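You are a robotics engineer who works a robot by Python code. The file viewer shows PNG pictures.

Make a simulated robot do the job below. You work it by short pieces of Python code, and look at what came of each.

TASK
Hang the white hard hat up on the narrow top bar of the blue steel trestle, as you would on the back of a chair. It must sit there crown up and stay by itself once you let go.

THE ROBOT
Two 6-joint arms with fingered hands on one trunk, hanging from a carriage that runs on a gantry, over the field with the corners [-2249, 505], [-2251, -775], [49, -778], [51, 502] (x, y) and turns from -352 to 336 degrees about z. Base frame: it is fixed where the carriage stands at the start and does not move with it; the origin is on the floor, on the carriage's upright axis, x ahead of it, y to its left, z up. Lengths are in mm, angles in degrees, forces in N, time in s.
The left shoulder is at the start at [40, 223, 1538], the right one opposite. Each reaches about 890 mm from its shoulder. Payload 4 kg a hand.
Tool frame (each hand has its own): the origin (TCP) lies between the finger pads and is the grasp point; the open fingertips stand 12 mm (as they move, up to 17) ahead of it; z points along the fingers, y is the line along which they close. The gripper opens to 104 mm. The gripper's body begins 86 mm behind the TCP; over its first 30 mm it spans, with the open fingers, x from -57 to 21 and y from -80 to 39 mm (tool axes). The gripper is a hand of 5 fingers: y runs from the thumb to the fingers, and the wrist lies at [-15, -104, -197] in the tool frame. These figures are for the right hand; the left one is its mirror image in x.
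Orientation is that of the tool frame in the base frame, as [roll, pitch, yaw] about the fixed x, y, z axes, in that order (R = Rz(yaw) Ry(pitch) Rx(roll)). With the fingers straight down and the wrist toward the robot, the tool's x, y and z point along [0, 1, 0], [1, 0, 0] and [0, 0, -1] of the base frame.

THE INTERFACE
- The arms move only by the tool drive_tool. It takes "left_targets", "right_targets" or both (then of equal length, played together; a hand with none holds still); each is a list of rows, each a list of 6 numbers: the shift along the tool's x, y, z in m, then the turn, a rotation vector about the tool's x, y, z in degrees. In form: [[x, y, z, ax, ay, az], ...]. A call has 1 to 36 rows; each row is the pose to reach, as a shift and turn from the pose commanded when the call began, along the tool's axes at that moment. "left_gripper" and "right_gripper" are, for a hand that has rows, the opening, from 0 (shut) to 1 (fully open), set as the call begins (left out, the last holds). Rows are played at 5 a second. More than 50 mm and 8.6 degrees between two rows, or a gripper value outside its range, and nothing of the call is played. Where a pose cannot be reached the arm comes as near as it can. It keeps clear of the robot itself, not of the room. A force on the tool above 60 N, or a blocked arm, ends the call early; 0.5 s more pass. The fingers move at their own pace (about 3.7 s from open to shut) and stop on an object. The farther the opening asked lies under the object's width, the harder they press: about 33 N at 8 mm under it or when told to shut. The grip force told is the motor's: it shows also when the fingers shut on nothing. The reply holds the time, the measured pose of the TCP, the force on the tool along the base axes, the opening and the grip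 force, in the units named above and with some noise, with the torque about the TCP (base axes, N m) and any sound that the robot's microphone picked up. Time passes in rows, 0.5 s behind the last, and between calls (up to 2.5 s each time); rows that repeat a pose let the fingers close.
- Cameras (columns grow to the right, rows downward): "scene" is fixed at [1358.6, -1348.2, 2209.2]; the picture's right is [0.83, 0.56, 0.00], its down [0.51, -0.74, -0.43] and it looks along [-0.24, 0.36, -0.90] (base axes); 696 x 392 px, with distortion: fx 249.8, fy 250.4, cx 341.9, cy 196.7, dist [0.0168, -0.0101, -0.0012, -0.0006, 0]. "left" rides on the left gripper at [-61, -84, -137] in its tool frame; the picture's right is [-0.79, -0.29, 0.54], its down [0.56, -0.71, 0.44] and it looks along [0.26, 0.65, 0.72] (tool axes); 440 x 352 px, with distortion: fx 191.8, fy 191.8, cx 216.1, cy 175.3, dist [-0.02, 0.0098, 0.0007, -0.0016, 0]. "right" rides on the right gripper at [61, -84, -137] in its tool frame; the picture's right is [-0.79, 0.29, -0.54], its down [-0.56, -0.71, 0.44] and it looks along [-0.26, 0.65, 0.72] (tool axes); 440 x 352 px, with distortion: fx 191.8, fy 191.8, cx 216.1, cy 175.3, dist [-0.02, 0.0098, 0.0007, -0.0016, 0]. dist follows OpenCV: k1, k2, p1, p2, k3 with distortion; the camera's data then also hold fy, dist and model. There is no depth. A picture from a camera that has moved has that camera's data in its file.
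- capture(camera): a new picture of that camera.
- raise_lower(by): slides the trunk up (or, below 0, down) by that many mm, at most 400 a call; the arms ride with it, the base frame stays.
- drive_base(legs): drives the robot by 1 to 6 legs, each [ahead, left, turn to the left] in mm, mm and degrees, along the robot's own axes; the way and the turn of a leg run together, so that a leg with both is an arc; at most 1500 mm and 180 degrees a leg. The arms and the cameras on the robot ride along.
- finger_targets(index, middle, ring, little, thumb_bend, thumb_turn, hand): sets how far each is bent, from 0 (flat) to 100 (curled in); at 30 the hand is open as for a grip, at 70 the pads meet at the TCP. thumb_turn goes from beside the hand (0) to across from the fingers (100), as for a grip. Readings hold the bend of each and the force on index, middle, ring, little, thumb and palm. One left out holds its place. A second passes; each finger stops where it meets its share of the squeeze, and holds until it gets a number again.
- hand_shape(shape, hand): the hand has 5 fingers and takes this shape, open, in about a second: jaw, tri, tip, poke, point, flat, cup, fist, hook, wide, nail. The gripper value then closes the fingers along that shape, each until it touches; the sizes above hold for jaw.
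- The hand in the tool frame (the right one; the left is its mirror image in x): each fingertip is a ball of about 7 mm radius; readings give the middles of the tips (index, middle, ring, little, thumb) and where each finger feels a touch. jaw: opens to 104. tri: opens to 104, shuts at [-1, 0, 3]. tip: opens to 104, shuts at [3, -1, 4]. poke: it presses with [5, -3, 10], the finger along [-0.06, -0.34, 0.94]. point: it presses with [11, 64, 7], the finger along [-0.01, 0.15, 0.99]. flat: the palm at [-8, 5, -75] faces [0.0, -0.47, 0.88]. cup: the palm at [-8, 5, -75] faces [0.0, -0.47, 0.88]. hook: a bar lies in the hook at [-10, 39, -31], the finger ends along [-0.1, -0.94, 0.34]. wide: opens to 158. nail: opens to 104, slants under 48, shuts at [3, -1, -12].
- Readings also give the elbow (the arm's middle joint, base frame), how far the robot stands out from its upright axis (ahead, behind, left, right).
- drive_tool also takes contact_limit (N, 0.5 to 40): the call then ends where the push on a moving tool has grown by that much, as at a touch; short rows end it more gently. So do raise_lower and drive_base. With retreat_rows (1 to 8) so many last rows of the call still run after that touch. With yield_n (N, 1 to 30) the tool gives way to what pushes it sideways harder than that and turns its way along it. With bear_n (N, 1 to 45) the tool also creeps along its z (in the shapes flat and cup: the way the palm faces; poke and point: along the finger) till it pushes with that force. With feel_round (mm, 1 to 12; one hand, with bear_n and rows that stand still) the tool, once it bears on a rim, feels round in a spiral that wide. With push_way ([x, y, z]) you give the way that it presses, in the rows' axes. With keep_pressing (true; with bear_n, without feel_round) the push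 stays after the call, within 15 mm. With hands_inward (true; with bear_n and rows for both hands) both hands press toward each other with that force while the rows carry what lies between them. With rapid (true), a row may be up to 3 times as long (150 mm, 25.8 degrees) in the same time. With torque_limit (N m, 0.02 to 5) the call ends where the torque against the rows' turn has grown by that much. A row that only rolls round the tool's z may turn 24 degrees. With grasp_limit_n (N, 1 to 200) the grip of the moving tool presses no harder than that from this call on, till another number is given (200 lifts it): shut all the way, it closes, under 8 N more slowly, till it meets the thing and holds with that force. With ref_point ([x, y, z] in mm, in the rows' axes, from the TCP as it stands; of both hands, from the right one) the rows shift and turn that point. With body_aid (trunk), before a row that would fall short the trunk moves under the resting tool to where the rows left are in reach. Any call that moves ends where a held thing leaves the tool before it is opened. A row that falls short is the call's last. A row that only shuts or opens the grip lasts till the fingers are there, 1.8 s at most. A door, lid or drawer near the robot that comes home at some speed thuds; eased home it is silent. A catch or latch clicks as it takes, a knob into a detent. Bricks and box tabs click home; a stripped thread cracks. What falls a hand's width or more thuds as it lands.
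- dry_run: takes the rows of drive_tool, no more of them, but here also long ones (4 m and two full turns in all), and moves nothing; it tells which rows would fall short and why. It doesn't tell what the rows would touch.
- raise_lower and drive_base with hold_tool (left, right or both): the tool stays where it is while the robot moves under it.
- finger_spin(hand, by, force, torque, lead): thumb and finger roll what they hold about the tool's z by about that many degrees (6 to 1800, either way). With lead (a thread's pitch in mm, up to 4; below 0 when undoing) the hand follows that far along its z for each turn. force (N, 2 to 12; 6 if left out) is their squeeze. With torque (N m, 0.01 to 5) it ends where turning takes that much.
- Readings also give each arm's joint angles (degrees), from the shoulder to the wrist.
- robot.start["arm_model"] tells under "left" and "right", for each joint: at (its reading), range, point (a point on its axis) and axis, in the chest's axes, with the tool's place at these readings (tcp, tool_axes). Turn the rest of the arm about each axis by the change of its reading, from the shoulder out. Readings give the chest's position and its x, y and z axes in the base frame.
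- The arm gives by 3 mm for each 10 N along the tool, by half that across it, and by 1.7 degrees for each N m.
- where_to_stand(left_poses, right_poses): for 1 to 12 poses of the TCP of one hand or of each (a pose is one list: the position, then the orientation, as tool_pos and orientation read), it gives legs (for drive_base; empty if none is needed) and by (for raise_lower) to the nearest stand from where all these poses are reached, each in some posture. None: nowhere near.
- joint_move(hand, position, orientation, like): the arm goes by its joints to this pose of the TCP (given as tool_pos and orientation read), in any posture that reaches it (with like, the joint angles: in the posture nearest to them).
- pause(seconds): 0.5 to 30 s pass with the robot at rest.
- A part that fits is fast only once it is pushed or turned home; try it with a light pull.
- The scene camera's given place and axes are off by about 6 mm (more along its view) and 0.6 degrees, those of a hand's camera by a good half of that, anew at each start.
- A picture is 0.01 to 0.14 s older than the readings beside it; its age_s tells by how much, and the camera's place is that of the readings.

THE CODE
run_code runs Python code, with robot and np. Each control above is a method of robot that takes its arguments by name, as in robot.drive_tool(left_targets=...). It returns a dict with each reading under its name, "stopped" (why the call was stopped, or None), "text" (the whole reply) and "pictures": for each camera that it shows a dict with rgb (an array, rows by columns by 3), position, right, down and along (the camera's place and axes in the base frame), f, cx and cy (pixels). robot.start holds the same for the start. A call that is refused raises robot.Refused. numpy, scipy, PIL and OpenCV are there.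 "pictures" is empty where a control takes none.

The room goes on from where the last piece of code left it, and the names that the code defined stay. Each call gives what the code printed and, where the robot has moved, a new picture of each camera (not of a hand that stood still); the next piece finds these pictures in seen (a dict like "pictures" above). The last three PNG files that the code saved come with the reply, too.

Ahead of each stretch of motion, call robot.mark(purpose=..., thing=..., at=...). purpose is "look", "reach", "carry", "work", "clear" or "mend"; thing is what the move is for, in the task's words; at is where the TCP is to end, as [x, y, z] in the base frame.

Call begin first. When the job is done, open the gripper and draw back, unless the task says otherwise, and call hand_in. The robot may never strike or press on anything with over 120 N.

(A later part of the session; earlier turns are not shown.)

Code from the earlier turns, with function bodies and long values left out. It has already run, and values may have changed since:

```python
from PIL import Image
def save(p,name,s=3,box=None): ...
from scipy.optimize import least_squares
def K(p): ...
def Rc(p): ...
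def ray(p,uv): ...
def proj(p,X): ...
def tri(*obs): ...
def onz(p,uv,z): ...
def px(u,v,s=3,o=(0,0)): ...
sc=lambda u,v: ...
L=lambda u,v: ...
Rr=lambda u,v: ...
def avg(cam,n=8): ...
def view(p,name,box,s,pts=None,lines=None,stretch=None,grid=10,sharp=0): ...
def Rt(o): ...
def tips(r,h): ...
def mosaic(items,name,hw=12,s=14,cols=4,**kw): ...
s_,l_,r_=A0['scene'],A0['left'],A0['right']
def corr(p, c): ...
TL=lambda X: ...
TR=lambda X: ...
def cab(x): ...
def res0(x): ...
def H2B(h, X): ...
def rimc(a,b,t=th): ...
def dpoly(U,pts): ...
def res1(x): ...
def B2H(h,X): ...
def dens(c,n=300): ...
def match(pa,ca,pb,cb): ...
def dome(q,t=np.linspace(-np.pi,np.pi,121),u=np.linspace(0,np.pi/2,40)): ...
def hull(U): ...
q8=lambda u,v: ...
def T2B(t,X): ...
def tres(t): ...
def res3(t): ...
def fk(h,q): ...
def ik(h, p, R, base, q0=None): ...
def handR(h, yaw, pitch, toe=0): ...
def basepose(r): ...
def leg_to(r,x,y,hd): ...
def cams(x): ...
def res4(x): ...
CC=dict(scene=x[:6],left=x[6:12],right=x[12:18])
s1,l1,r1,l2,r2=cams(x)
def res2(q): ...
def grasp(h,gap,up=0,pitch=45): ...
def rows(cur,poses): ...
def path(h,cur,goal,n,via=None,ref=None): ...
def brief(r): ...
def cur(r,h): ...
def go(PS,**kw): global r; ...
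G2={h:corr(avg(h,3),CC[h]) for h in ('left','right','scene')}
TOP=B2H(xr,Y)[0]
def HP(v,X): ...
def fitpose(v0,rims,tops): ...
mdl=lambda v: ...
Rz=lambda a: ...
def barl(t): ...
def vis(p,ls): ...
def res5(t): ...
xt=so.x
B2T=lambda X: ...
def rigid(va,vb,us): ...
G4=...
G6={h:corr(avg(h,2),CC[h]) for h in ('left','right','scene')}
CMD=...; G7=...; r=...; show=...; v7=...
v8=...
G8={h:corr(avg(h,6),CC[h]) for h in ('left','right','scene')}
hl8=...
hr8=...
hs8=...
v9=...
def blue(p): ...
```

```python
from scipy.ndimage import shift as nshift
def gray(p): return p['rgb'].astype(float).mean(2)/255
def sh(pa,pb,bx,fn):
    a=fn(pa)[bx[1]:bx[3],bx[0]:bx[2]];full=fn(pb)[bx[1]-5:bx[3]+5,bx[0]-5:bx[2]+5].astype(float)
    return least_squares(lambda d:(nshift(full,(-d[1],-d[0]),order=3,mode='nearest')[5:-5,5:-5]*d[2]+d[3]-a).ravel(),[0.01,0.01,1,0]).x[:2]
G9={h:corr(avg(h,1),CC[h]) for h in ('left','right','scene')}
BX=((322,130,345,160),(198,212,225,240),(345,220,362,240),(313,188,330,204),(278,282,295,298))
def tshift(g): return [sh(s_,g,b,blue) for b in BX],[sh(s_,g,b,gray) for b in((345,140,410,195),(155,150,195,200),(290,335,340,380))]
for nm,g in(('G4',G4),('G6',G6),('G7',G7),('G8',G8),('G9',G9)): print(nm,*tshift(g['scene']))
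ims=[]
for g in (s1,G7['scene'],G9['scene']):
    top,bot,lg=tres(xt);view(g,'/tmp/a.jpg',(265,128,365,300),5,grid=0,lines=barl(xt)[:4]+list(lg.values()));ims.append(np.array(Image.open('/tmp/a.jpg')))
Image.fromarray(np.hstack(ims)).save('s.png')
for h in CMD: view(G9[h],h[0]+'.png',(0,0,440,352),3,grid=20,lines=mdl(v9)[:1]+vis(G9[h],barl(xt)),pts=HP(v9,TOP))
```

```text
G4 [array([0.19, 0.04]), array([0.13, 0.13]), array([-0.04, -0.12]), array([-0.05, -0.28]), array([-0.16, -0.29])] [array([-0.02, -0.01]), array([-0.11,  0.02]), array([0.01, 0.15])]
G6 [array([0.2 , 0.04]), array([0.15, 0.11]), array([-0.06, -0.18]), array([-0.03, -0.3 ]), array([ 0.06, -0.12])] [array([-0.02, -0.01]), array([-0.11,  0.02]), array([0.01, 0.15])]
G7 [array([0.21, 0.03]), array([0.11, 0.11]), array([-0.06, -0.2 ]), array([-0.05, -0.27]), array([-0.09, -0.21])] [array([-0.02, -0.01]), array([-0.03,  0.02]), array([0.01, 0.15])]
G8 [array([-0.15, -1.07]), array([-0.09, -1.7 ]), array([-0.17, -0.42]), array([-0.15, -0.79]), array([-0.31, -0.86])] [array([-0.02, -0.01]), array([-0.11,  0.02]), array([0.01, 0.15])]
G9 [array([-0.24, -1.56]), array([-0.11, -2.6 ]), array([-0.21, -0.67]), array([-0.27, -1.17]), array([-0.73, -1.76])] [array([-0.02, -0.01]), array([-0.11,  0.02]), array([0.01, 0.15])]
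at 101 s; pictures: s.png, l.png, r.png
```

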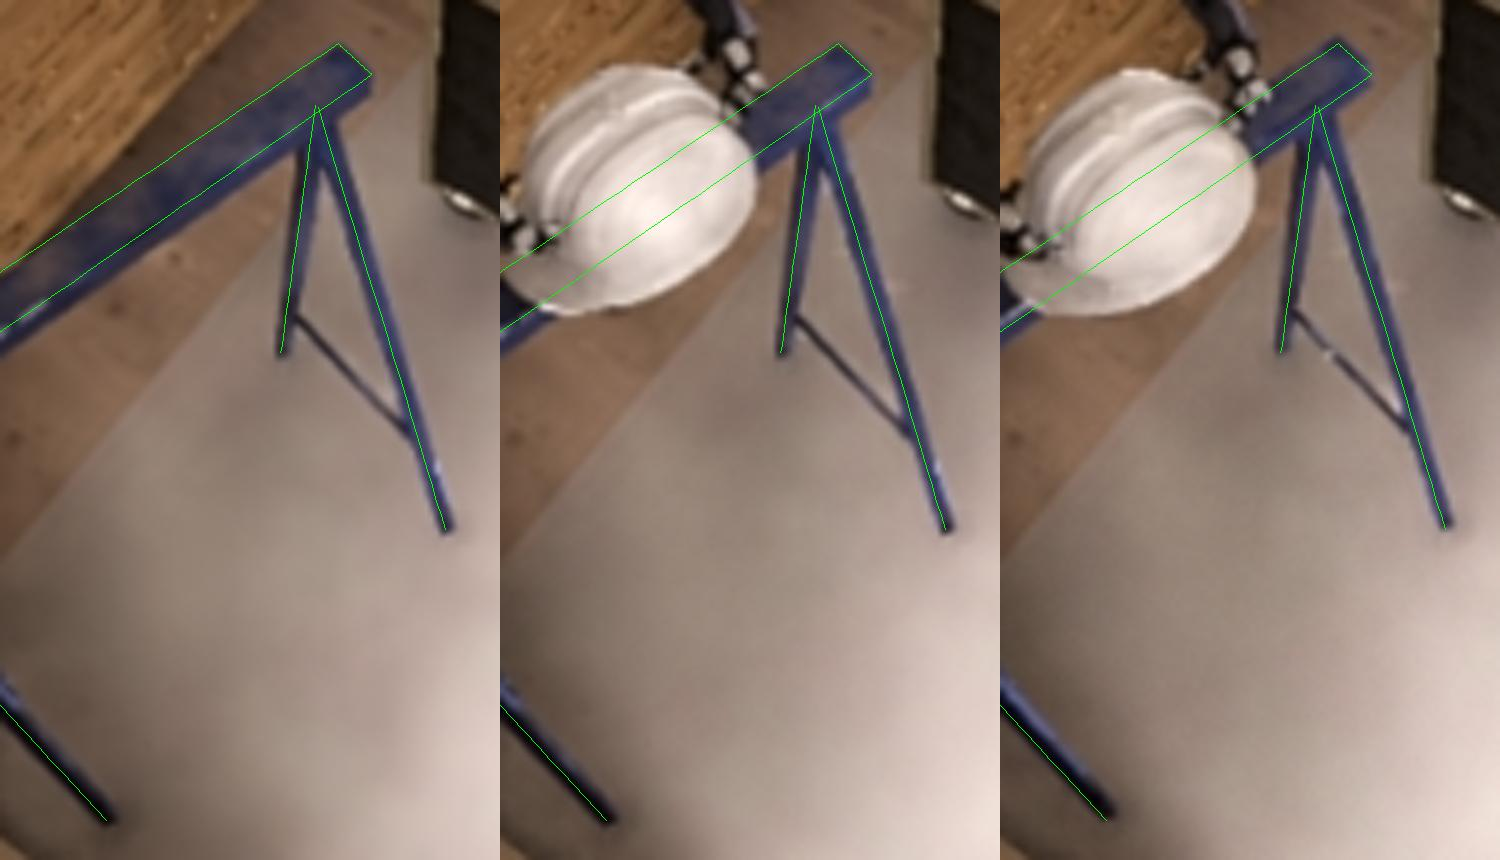

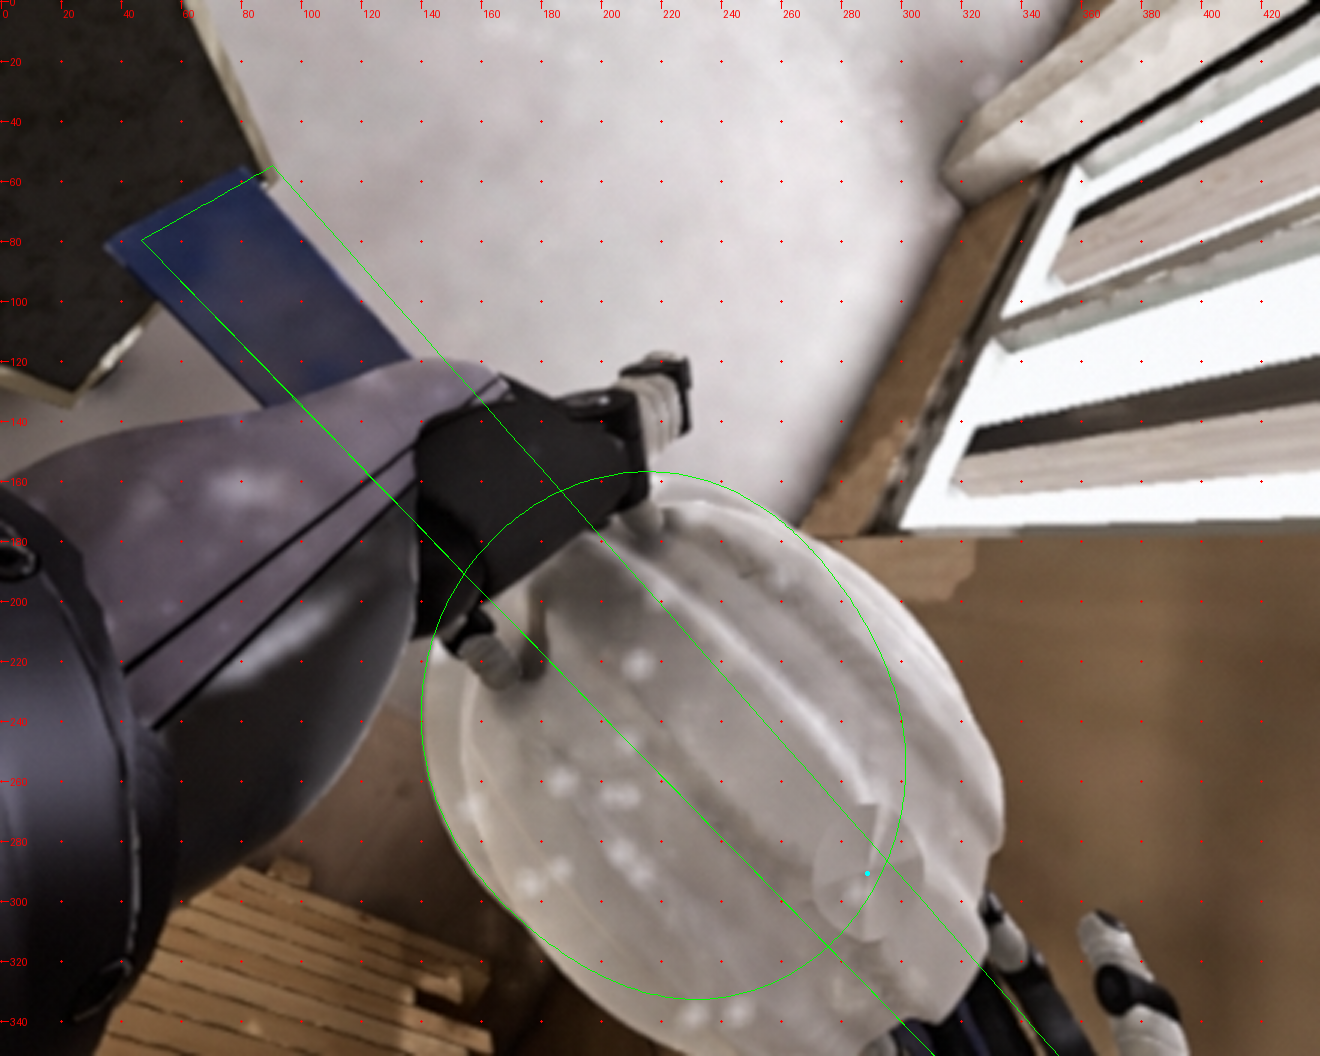

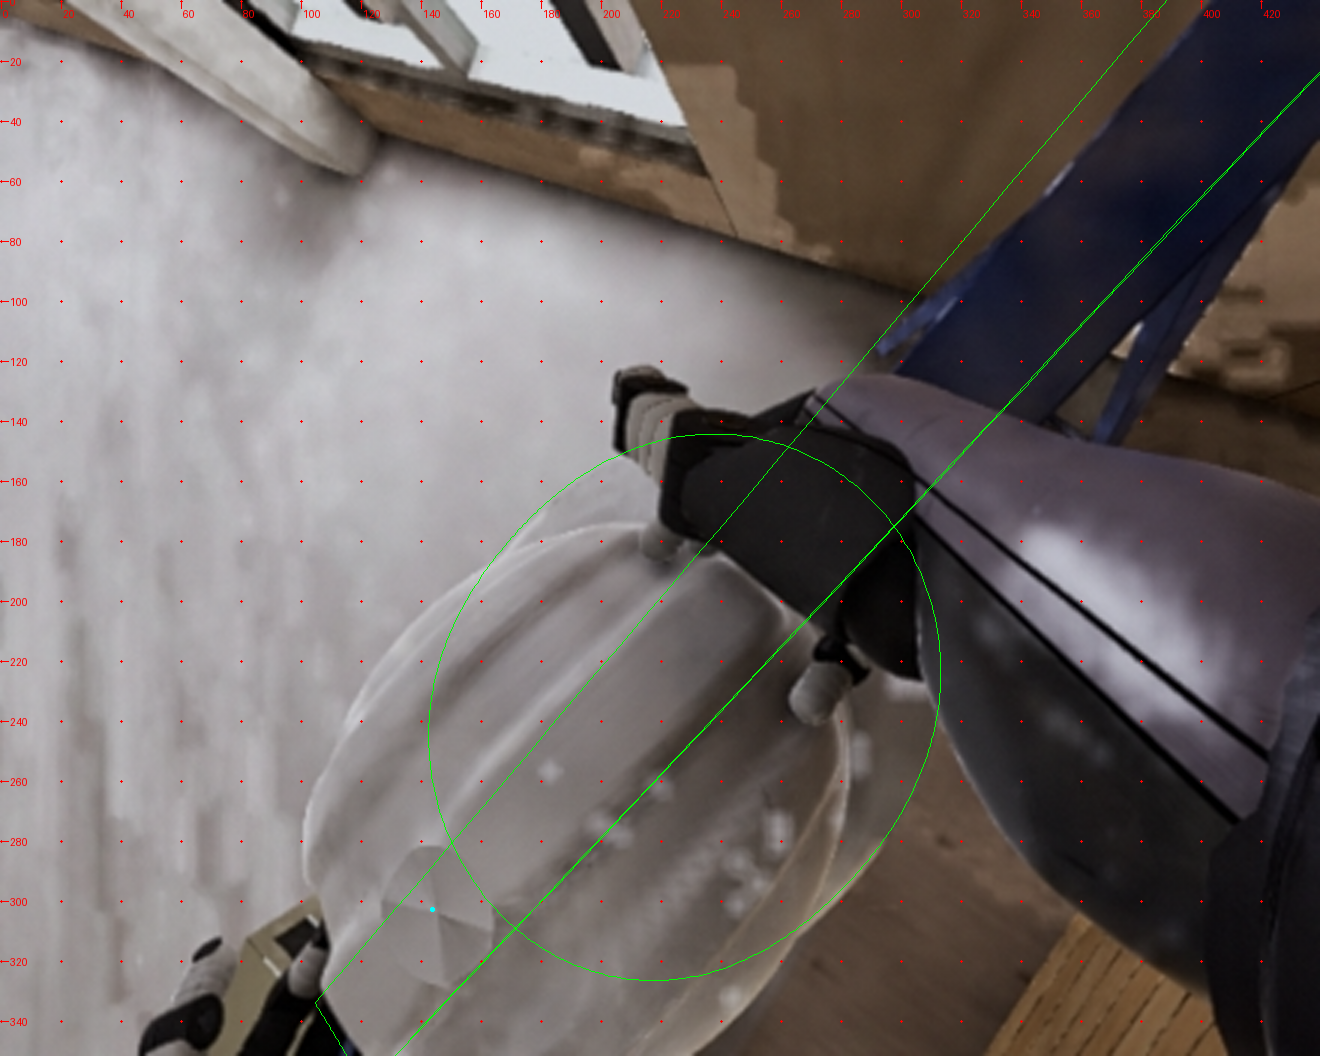

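```python
ex=Rz(xt[2])@[1,0,0]
def shifted(ds): return {h:[(CMD[h][0]+ex*dx+[0,0,dz],CMD[h][1]) for dx,dz in ds] for h in CMD}
robot.mark(purpose='mend',thing='white hard hat',at=[706.,-966.,1218.])
go(shifted([(0,8),(-5,12),(-12,12)]));brief(r)
G10={h:corr(avg(h,1),CC[h]) for h in ('left','right','scene')};print(tshift(G10['scene'])[0])
view(G10['left'],'l.png',(30,45,380,352),4,grid=10,sharp=1);view(G10['right'],'r.png',(90,0,440,352),4,grid=10,sharp=1)
view(G10['scene'],'s.png',(250,125,345,200),13,grid=5,sharp=1)
```

```text
stopped None clock 101.7 base [ -24.9  -729.8  1513.3   -12.18]
left [745.1, -808.6, 1215.8] [-125.2, 31.9, 163.6] F [6.7, 23.4, -2.3] T [1.04, -0.22, 0.43] 
  bend [44.0, 27.0, 28.0, 73.0, 85.0, 25.0] ff [6.5, 8.4, 7.6, 0.1, 0.0, 0.0] q [57.4, -8.7, 0.0, 45.3, 12.9, -71.4, 86.0]
right [703.5, -966.2, 1216.9] [-124.3, -32.3, -14.6] F [-6.8, -23.1, -1.2] T [-0.93, 0.2, -0.41] 
  bend [48.0, 30.0, 30.0, 75.0, 85.0, 25.0] ff [9.7, 7.5, 6.2, 0.0, 0.0, 0.1] q [52.5, -11.0, 0.0, 53.8, 7.3, -72.6, 93.7]
[array([-0.27, -1.61]), array([ 0.01, -2.7 ]), array([-0.2 , -0.67]), array([-0.28, -1.19]), array([-0.45, -1.54])]
at 102 s; pictures: scene, right, left, l.png, r.png, s.png
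```

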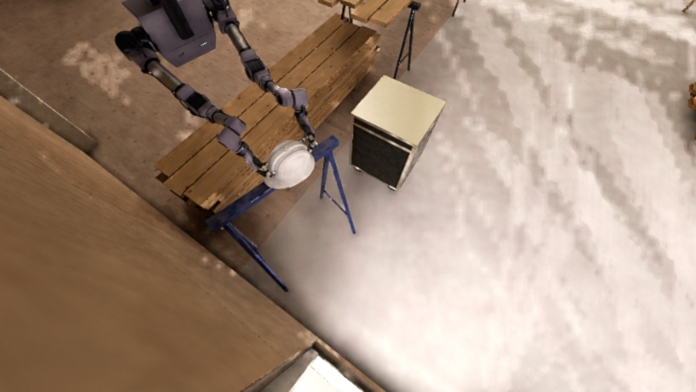

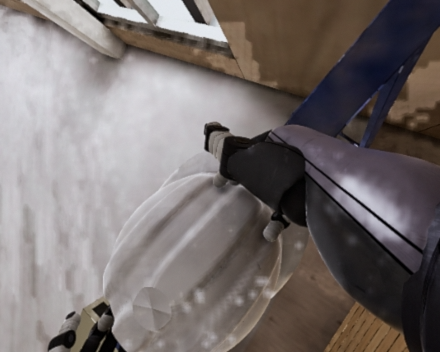

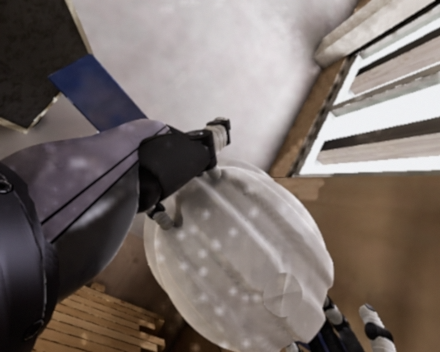

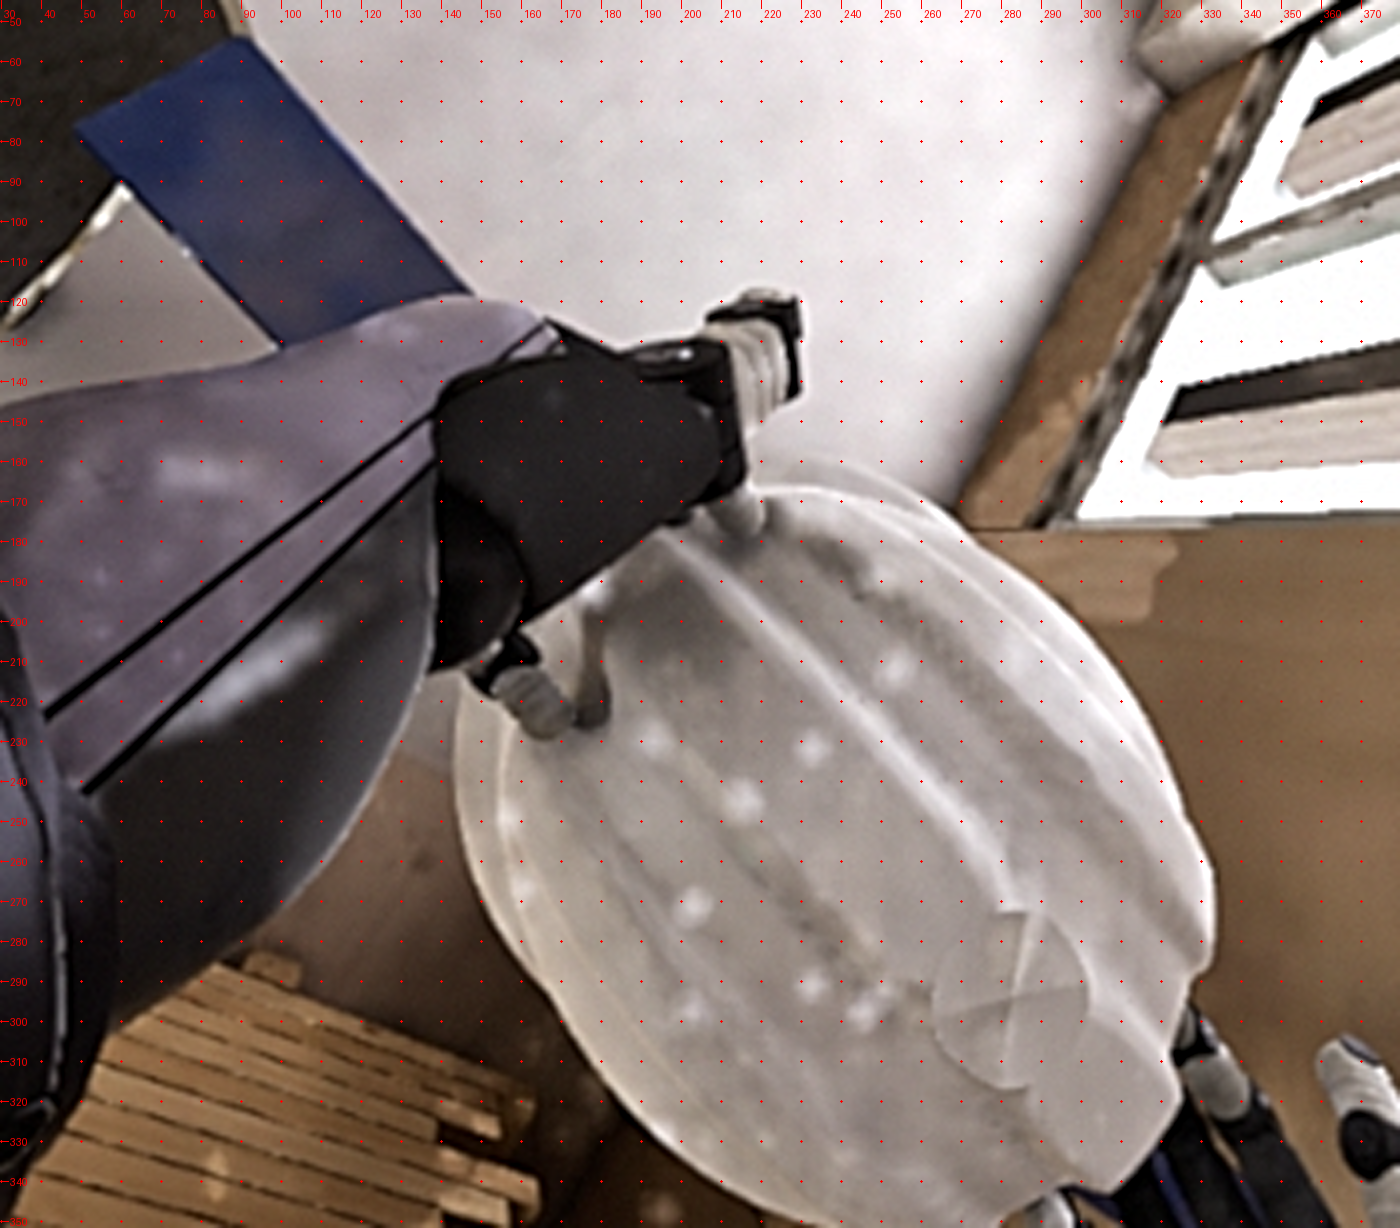

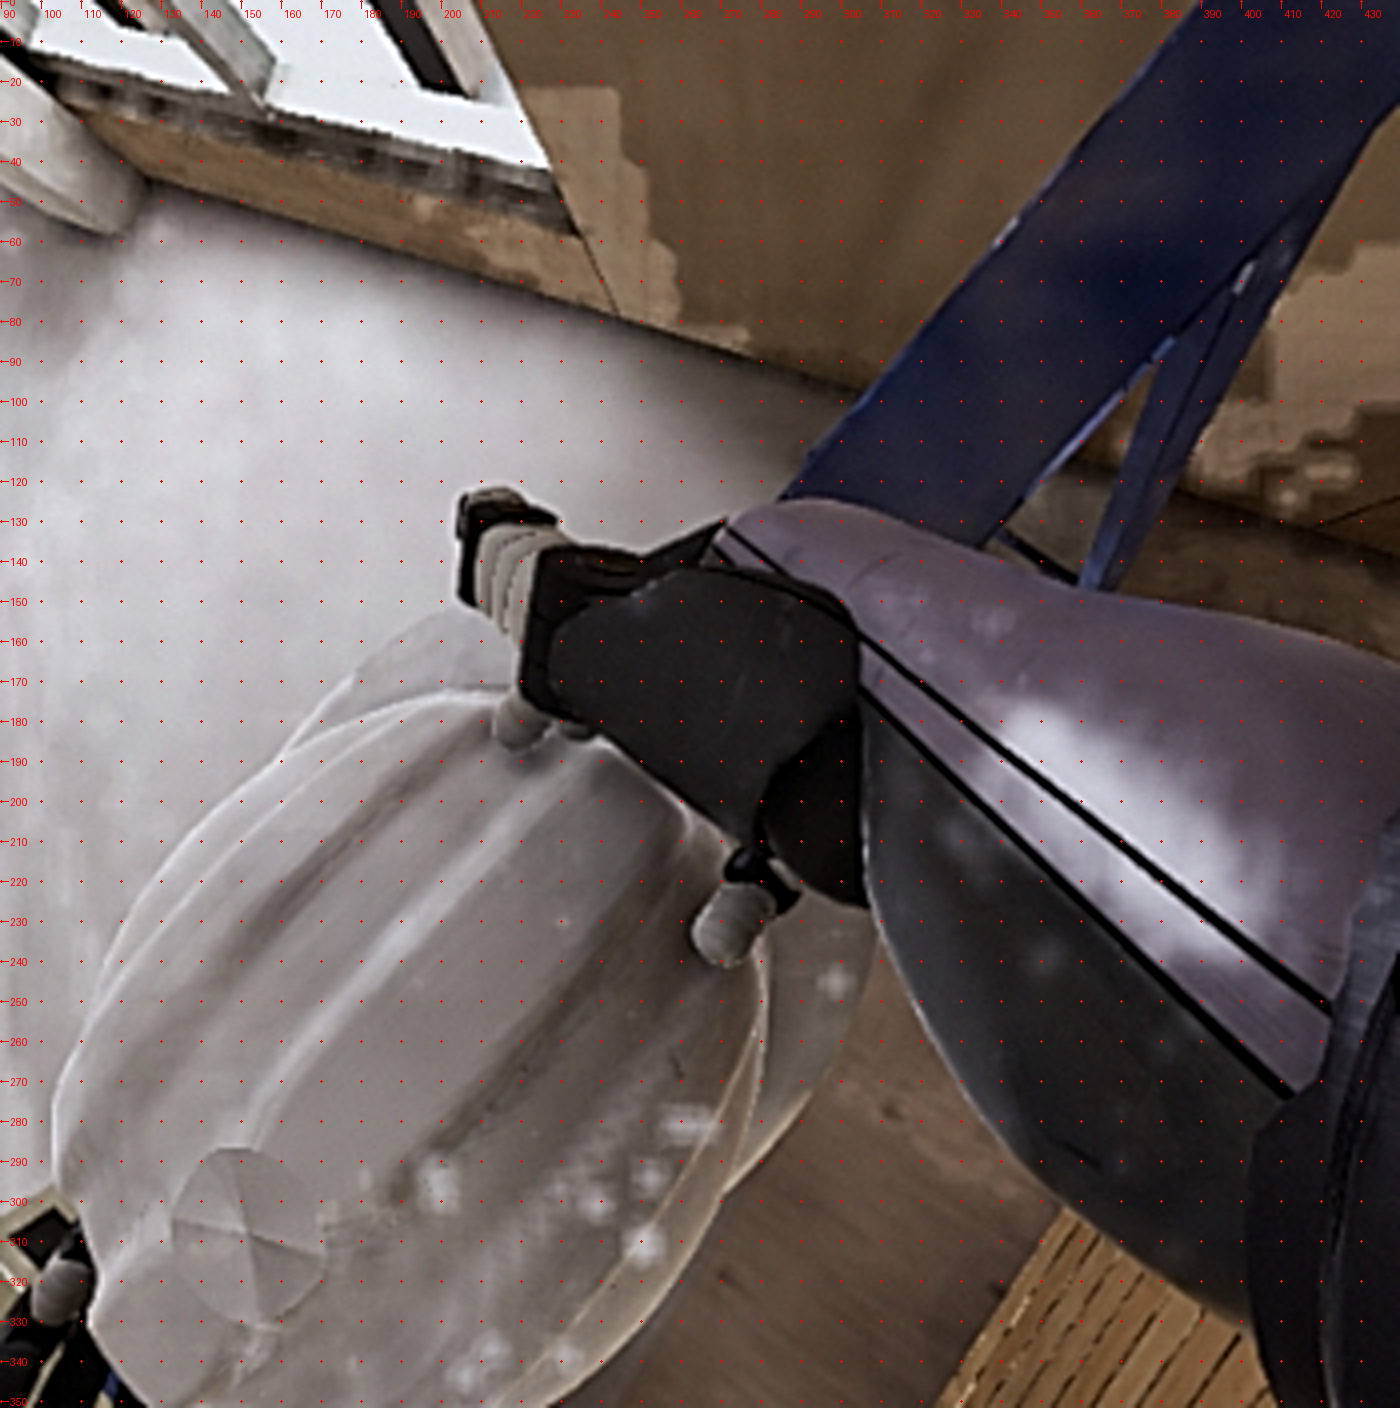

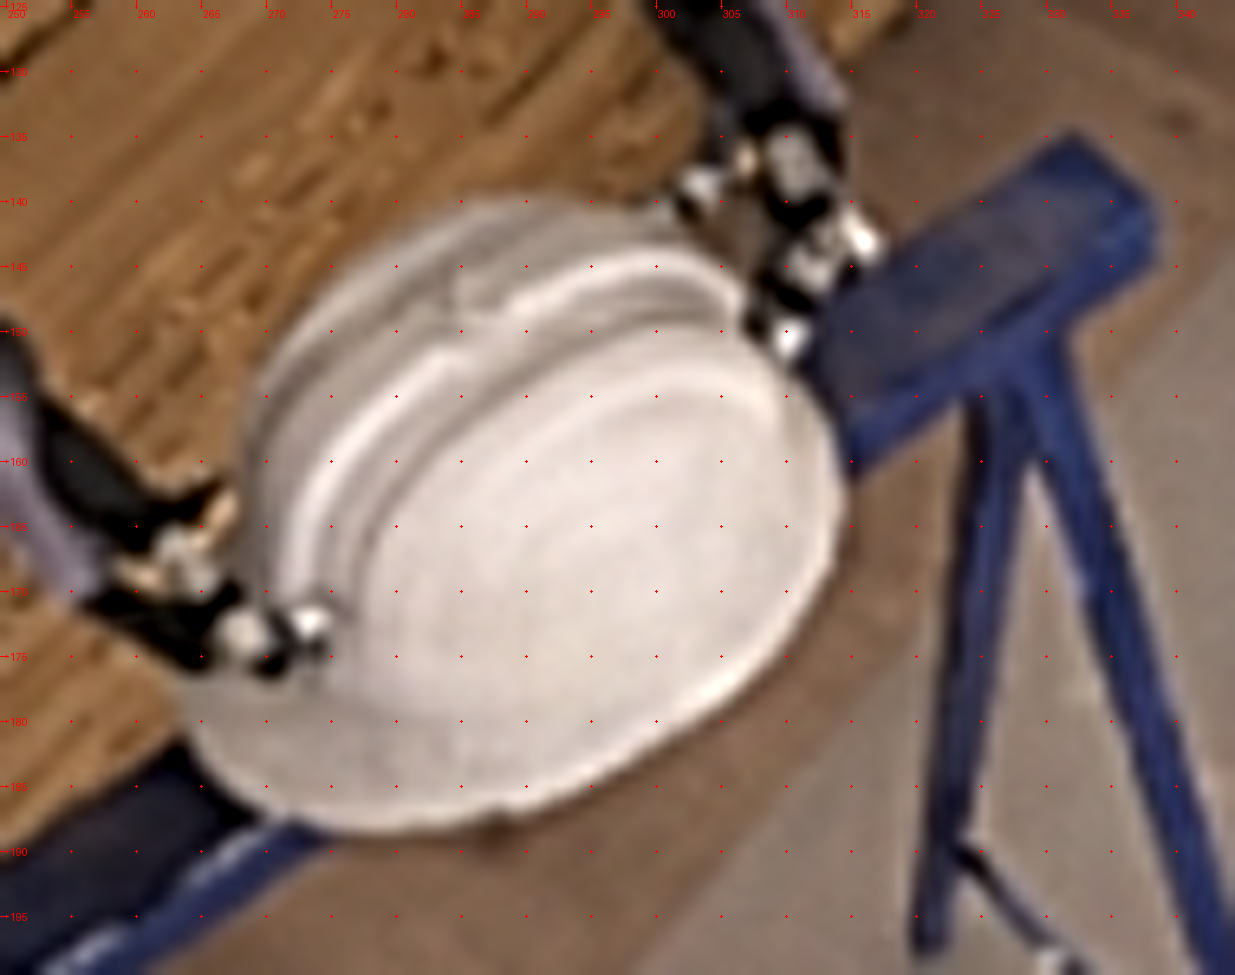

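```python
hl10=[(146,215),(143.3,230),(144,247),(147.5,262),(154,277),(164,291),(222,157.5),(235,159.5),(248,164),(260,170.5),(269,177)]
hr10=[(161,187),(170,175),(180,165),(190,157.8),(203,151.7),(309,233),(306.3,248),(300,264),(291,278),(281,290),(272,298)]
hs10=[(263,178),(264.7,183.3),(270,187.5),(278,188.8),(286,188),(293,186),(301,181.5),(308,176),(313,168),(314.7,162),(313,156)]
v10=fitpose(v9,[(G10['left'],hl10),(G10['right'],hr10),(G10['scene'],hs10)],[(G10['left'],(283,294.3)),(G10['right'],(152,309.3))])
print(B2T(v10[:3]),B2T(HP(v10,TOP)))
E=B2T([onz(G10['left'],u,1097) for u in[(47.5,77),(90.5,53),(100.5,132),(148,118.5)]]+[onz(G10['right'],u,1097) for u in[(335,136),(284,124),(370,99),(340,59),(388,0)]]);print(E)
k=np.linalg.lstsq(np.c_[np.ones(9),E[:,1]-85,[-1,1,-1,1,-1,1,-1,1,1]],E[:,0],rcond=None)[0];print('bar centre at the hat, slope, half width',k,np.degrees(k[1]))
print(B2T(np.vstack([tips(r,h) for h in CMD])))
```

```text
pose [ 720.66 -901.56 1114.72    4.89   -0.47 -107.05] sd [0.23 0.45 0.35 0.16 0.27 0.57] rms 1.5517916111724408
[[-13.77  81.14  19.15]] [[-26.75  98.65 151.32]]
[[ -38.18  403.19    1.43]
 [  20.    403.1     1.43]
 [ -38.25  320.75    1.43]
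 [  19.86  299.7     1.43]
 [ -42.79 -124.93    1.43]
 [  16.75 -100.92    1.43]
 [ -43.24 -180.38    1.43]
 [  15.66 -201.94    1.43]
 [  17.52 -276.95    1.43]]
bar centre at the hat, slope, half width [-11.18   0.01  29.57] 0.4061807204748273
[[ 12.45 199.11  95.65]
 [  8.05 208.45  67.14]
 [-12.86 213.25  60.79]
 [-55.56 198.33 101.34]
 [ 33.94 234.07 131.2 ]
 [ 11.31  -6.52  99.18]
 [  6.55 -12.02  71.77]
 [-13.42 -18.55  63.57]
 [-56.51  -5.46 107.06]
 [ 34.21 -42.79 130.73]]
at 102 s; pictures: none, as the robot has not moved
```

```python
robot.mark(purpose='carry',thing='white hard hat',at=[709.,-953.,1213.])
go(shifted([(2,-4),(3,-5),(3,-5),(3,-5),(3,-5),(3,-5)]),left_gripper=1.0,right_gripper=1.0);print(r['text'])
G11={h:corr(avg(h,1),CC[h]) for h in ('left','right','scene')}
ey=Rz(xt[2])@[0,1,0]
if r['stopped'] is None and max(max(r[h+'_finger forces']) for h in CMD)<0.5:
    W=[(0,8,2),(-3,22,10),(-12,36,28),(-32,46,52),(-62,52,72),(-98,55,84),(-132,56,90),(-155,56,92),(-165,56,92)]
    PW={h:[(CMD[h][0]+ex*a+ey*b*(1 if h=='left' else -1)+[0,0,c],CMD[h][1]) for a,b,c in W] for h in CMD}
    d=robot.dry_run(**{h+'_targets':rows(CMD[h],PW[h]) for h in CMD});print(d['text'])
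    if 'every row is in reach' in d['text']:
        robot.mark(purpose='clear',thing='white hard hat',at=[float(a) for a in PW['right'][-1][0]])
        go(PW);print(r['text'])
G12={h:corr(avg(h,1),CC[h]) for h in ('left','right','scene')}
print(tshift(G11['scene'])[0]);print(tshift(G12['scene'])[0])
vf=np.r_[T2B(xt,[-11,82,xt[3]+11])[0],0,0,-105.5];show(G12,vf)
```

```text
clock: 103.6
left_tool_pos: [745.8, -824.4, 1211.2]
left_orientation: [-122.1, 32.0, 163.9]
left_force: [-0.1, 0.6, 1.2]
left_mean force: [-0.11, -0.23, 0.26]
left_ft_torque: [-0.02, 0.0, 0.0]
left_finger_gap: 58.2
left_finger_force: 0.0
left_shape: cup
left_bend: [0.0, 0.0, 0.0, 0.0, 76.0, 25.0]
left_finger forces: [0.0, 0.1, 0.0, 0.0, 0.0, 0.1]
left_fingertips: [[-15.8, 99.3, -29.1], [9.7, 110.8, -24.0], [36.2, 100.4, -29.0], [60.5, 78.1, -39.8], [-54.3, 39.7, -34.7]]
left_joint angles: [58.7, -8.9, 0.0, 41.8, 16.1, -69.1, 84.9]
left_elbow: [349.8, -637.1, 1364.6]
right_tool_pos: [710.8, -952.9, 1214.4]
right_orientation: [-121.2, -32.2, -14.9]
right_force: [-0.8, -0.8, 0.7]
right_mean force: [0.24, 0.16, 0.22]
right_ft_torque: [-0.02, 0.01, -0.02]
right_finger_gap: 58.3
right_finger_force: 0.0
right_shape: cup
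right_bend: [0.0, 0.0, 0.0, 0.0, 34.0, 25.0]
right_finger forces: [0.0, 0.0, 0.0, 0.0, 0.0, 0.1]
right_fingertips: [[15.9, 98.5, -27.6], [-9.7, 110.1, -24.7], [-35.1, 98.2, -25.1], [-59.4, 76.9, -38.8], [53.2, 40.5, -33.8]]
right_joint angles: [53.6, -11.2, 0.0, 50.6, 10.3, -70.3, 93.0]
right_elbow: [263.3, -951.8, 1337.2]
left joints allow a turn about the tool's z of: [80.0, -10.0]
right joints allow a turn about the tool's z of: [20.0, -100.0]
trunk travel left (down, up): [-686.0, 114.0]
robot x, y, heading: [-25.1, -730.1, -12.5]
stands out: [842.0, 94.0, 286.0, 288.0]
chest position: [-24.8, -729.8, 1513.3]
chest axes: [[0.9775, -0.211, 0.0], [0.211, 0.9775, 0.0], [0.0, 0.0, 1.0]]
every row is in reach
left fingertips at the last pose, as now bent (base frame): [[668.0, -666.0, 1255.0], [653.0, -661.0, 1231.0], [626.0, -654.0, 1225.0], [593.0, -647.0, 1234.0], [664.0, -693.0, 1320.0]]
right fingertips at the last pose, as now bent (base frame): [[566.0, -1050.0, 1255.0], [550.0, -1048.0, 1231.0], [526.0, -1037.0, 1226.0], [492.0, -1028.0, 1235.0], [577.0, -1027.0, 1320.0]]
clock: 105.9
left_tool_pos: [597.9, -728.3, 1304.4]
left_orientation: [-122.1, 32.1, 164.0]
left_force: [-0.6, 0.1, -0.3]
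left_ft_torque: [0.01, -0.01, -0.01]
left_finger_gap: 58.2
left_finger_force: 0.1
left_shape: cup
left_bend: [0.0, 0.0, 0.0, 0.0, 76.0, 25.0]
left_finger forces: [0.0, 0.0, 0.0, 0.1, 0.0, 0.0]
left_fingertips: [[-15.8, 99.3, -29.1], [9.7, 110.8, -24.0], [36.2, 100.4, -29.0], [60.5, 78.1, -39.8], [-54.3, 39.7, -34.7]]
left_joint angles: [36.0, -5.6, 0.0, 105.6, 18.4, -109.7, 93.5]
left_elbow: [273.6, -599.6, 1253.5]
right_tool_pos: [536.3, -964.9, 1306.7]
right_orientation: [-121.2, -32.4, -15.1]
right_force: [-0.5, 0.0, -1.5]
right_ft_torque: [0.0, -0.02, 0.01]
right_finger_gap: 58.3
right_finger_force: 0.0
right_shape: cup
right_bend: [0.0, 0.0, 0.0, 0.0, 34.0, 25.0]
right_finger forces: [0.1, 0.0, 0.0, 0.1, 0.0, 0.0]
right_fingertips: [[16.0, 98.4, -29.2], [-9.7, 110.1, -24.7], [-35.1, 98.2, -25.1], [-59.4, 76.9, -38.8], [53.2, 40.5, -33.8]]
right_joint angles: [33.6, -13.1, 0.0, 109.2, 7.5, -109.4, 95.2]
right_elbow: [189.0, -924.3, 1249.0]
left joints allow a turn about the tool's z of: [200.0, -10.0]
right joints allow a turn about the tool's z of: [10.0, -220.0]
trunk travel left (down, up): [-686.0, 114.0]
robot x, y, heading: [-25.1, -730.1, -12.5]
stands out: [678.0, 94.0, 300.0, 290.0]
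chest position: [-24.7, -729.9, 1513.3]
chest axes: [[0.9775, -0.211, 0.0001], [0.211, 0.9775, 0.0], [-0.0001, 0.0, 1.0]]
[array([-0.17, -1.21]), array([ 0.08, -2.03]), array([-0.19, -0.65]), array([-0.31, -1.21]), array([-0.53, -1.59])]
[array([-0.14, -1.22]), array([ 0.13, -2.09]), array([-0.19, -0.6 ]), array([-0.29, -1.16]), array([-0.42, -1.41])]
at 106 s; pictures: scene, right, left, l.png, r.png, s.png
```

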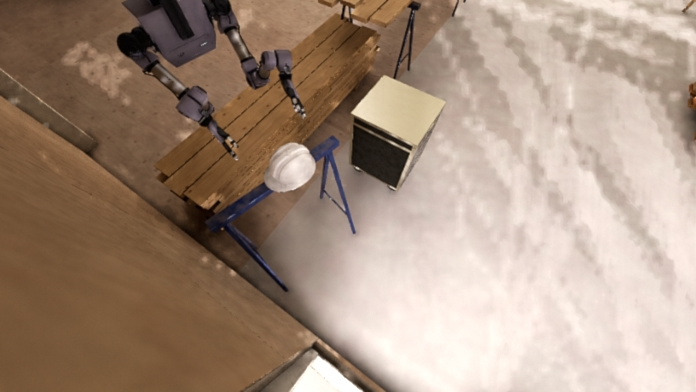

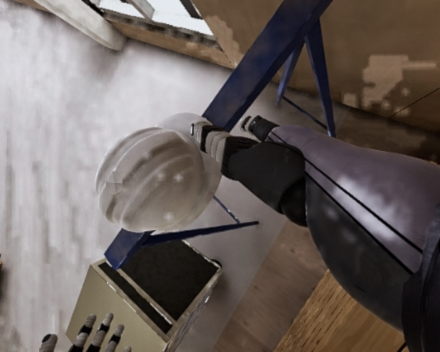

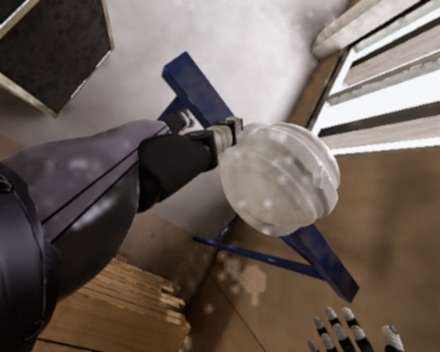

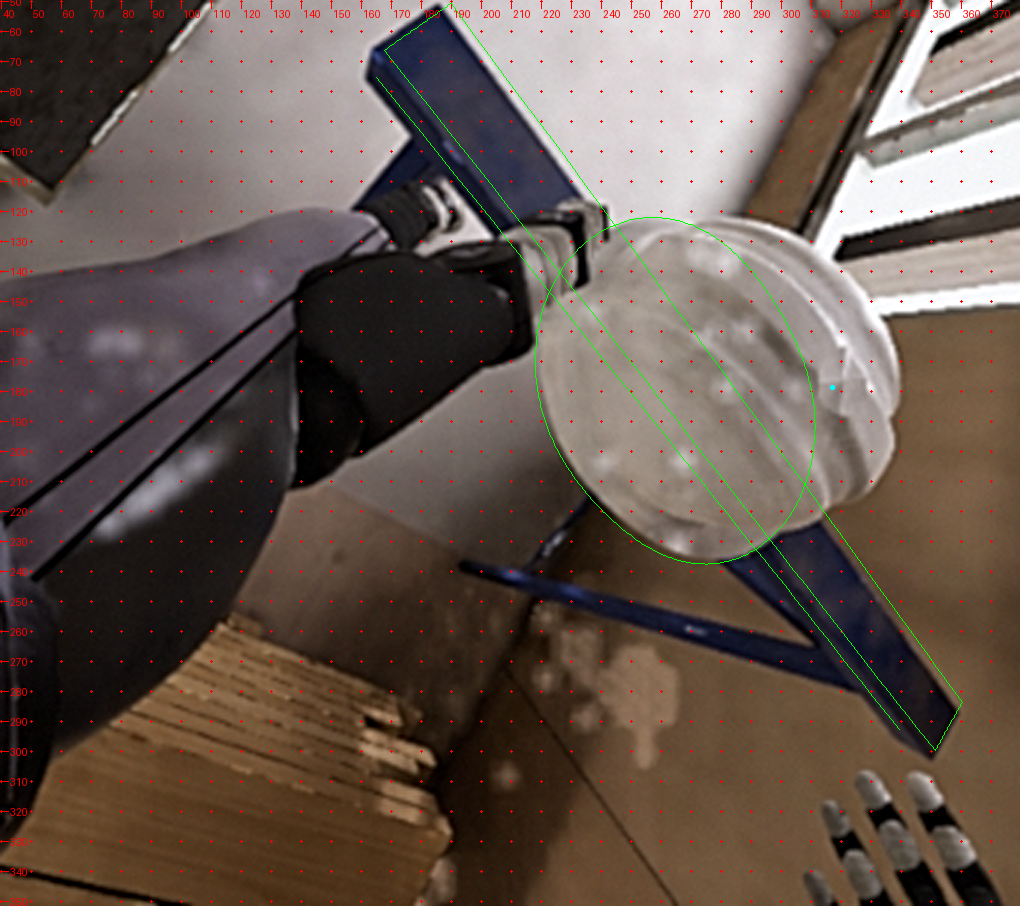

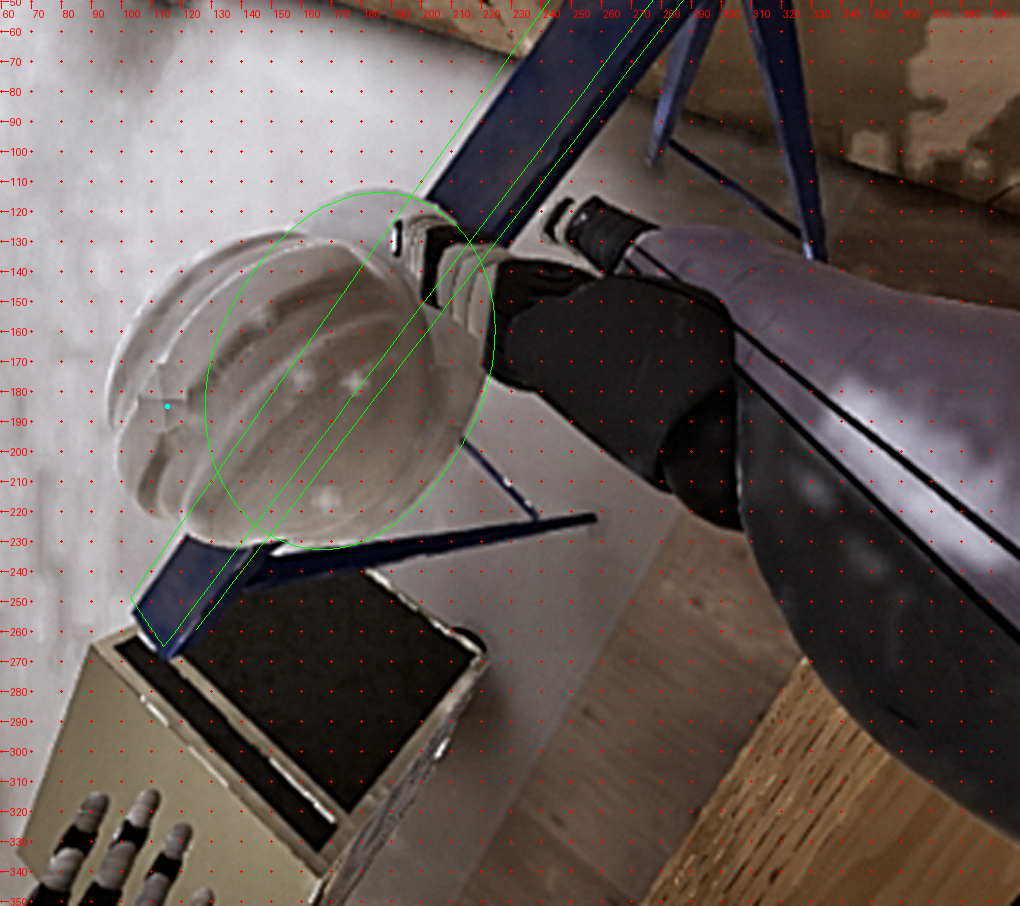

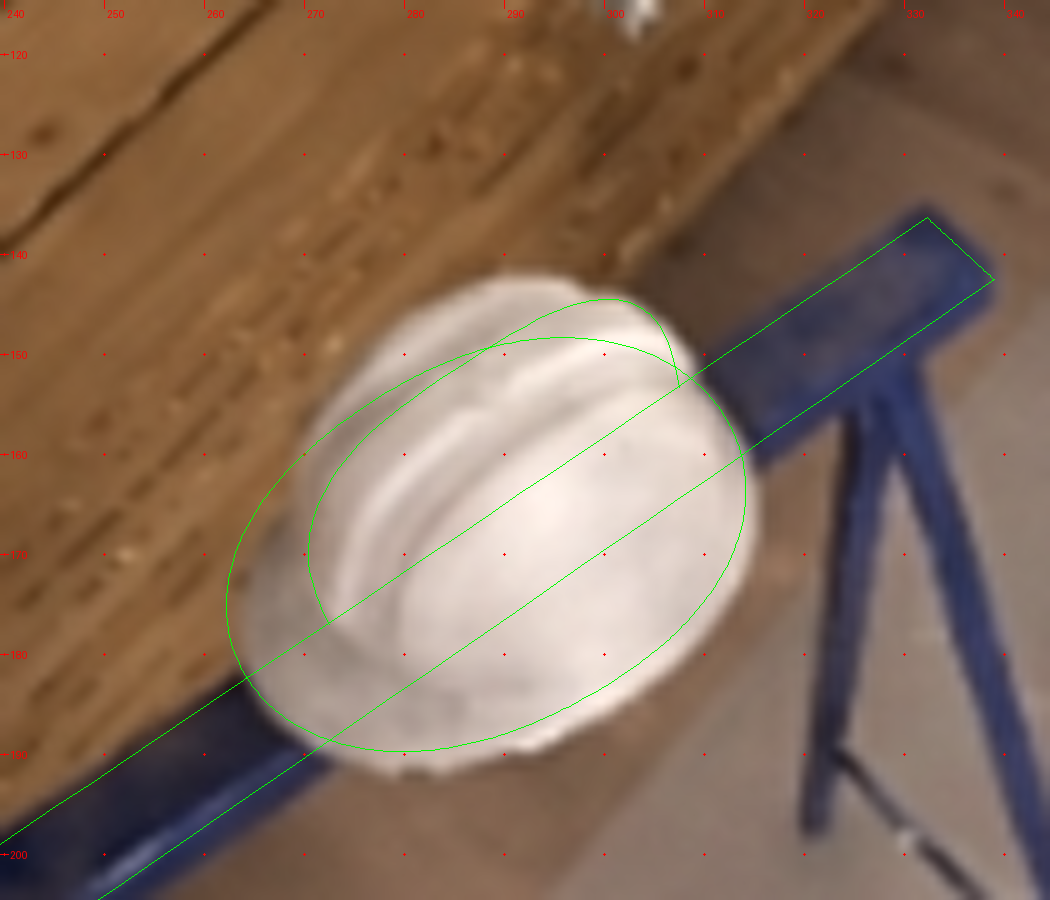

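```python
r=robot.pause(seconds=4);print(r['clock'],[l for l in r['text'].split('\n') if 'sound' in l or 'heard' in l])
G13={h:corr(avg(h,1),CC[h]) for h in ('left','right','scene')}
print(tshift(G13['scene']))
print('hat px shift',sh(G12['scene'],G13['scene'],(258,138,320,196),gray),sh(G12['left'],G13['left'],(250,115,345,240),gray),sh(G12['right'],G13['right'],(90,110,185,235),gray))
print('bar px shift',sh(G12['left'],G13['left'],(155,45,230,105),gray),sh(G12['right'],G13['right'],(100,235,150,275),gray))
print(B2T(tri((G13['left'],(320.5,177)),(G13['right'],(113.3,182.7)))[0]))
view(G13['left'],'l.png',(140,40,380,320),4,grid=0);view(G13['scene'],'s.png',(195,60,455,300),4,grid=0)
```

```text
109.9 []
([array([-0.16, -1.2 ]), array([ 0.08, -2.05]), array([-0.19, -0.62]), array([-0.31, -1.15]), array([-0.4 , -1.45])], [array([-0.02, -0.01]), array([-0.02,  0.02]), array([0.01, 0.15])])
hat px shift [0. 0.] [-0.15 -0.16] [-0.   -0.21]
bar px shift [-0.2  -0.02] [-0.06 -0.34]
[[ -8.05  96.79 145.88]]
at 110 s; pictures: scene, l.png, s.png
```

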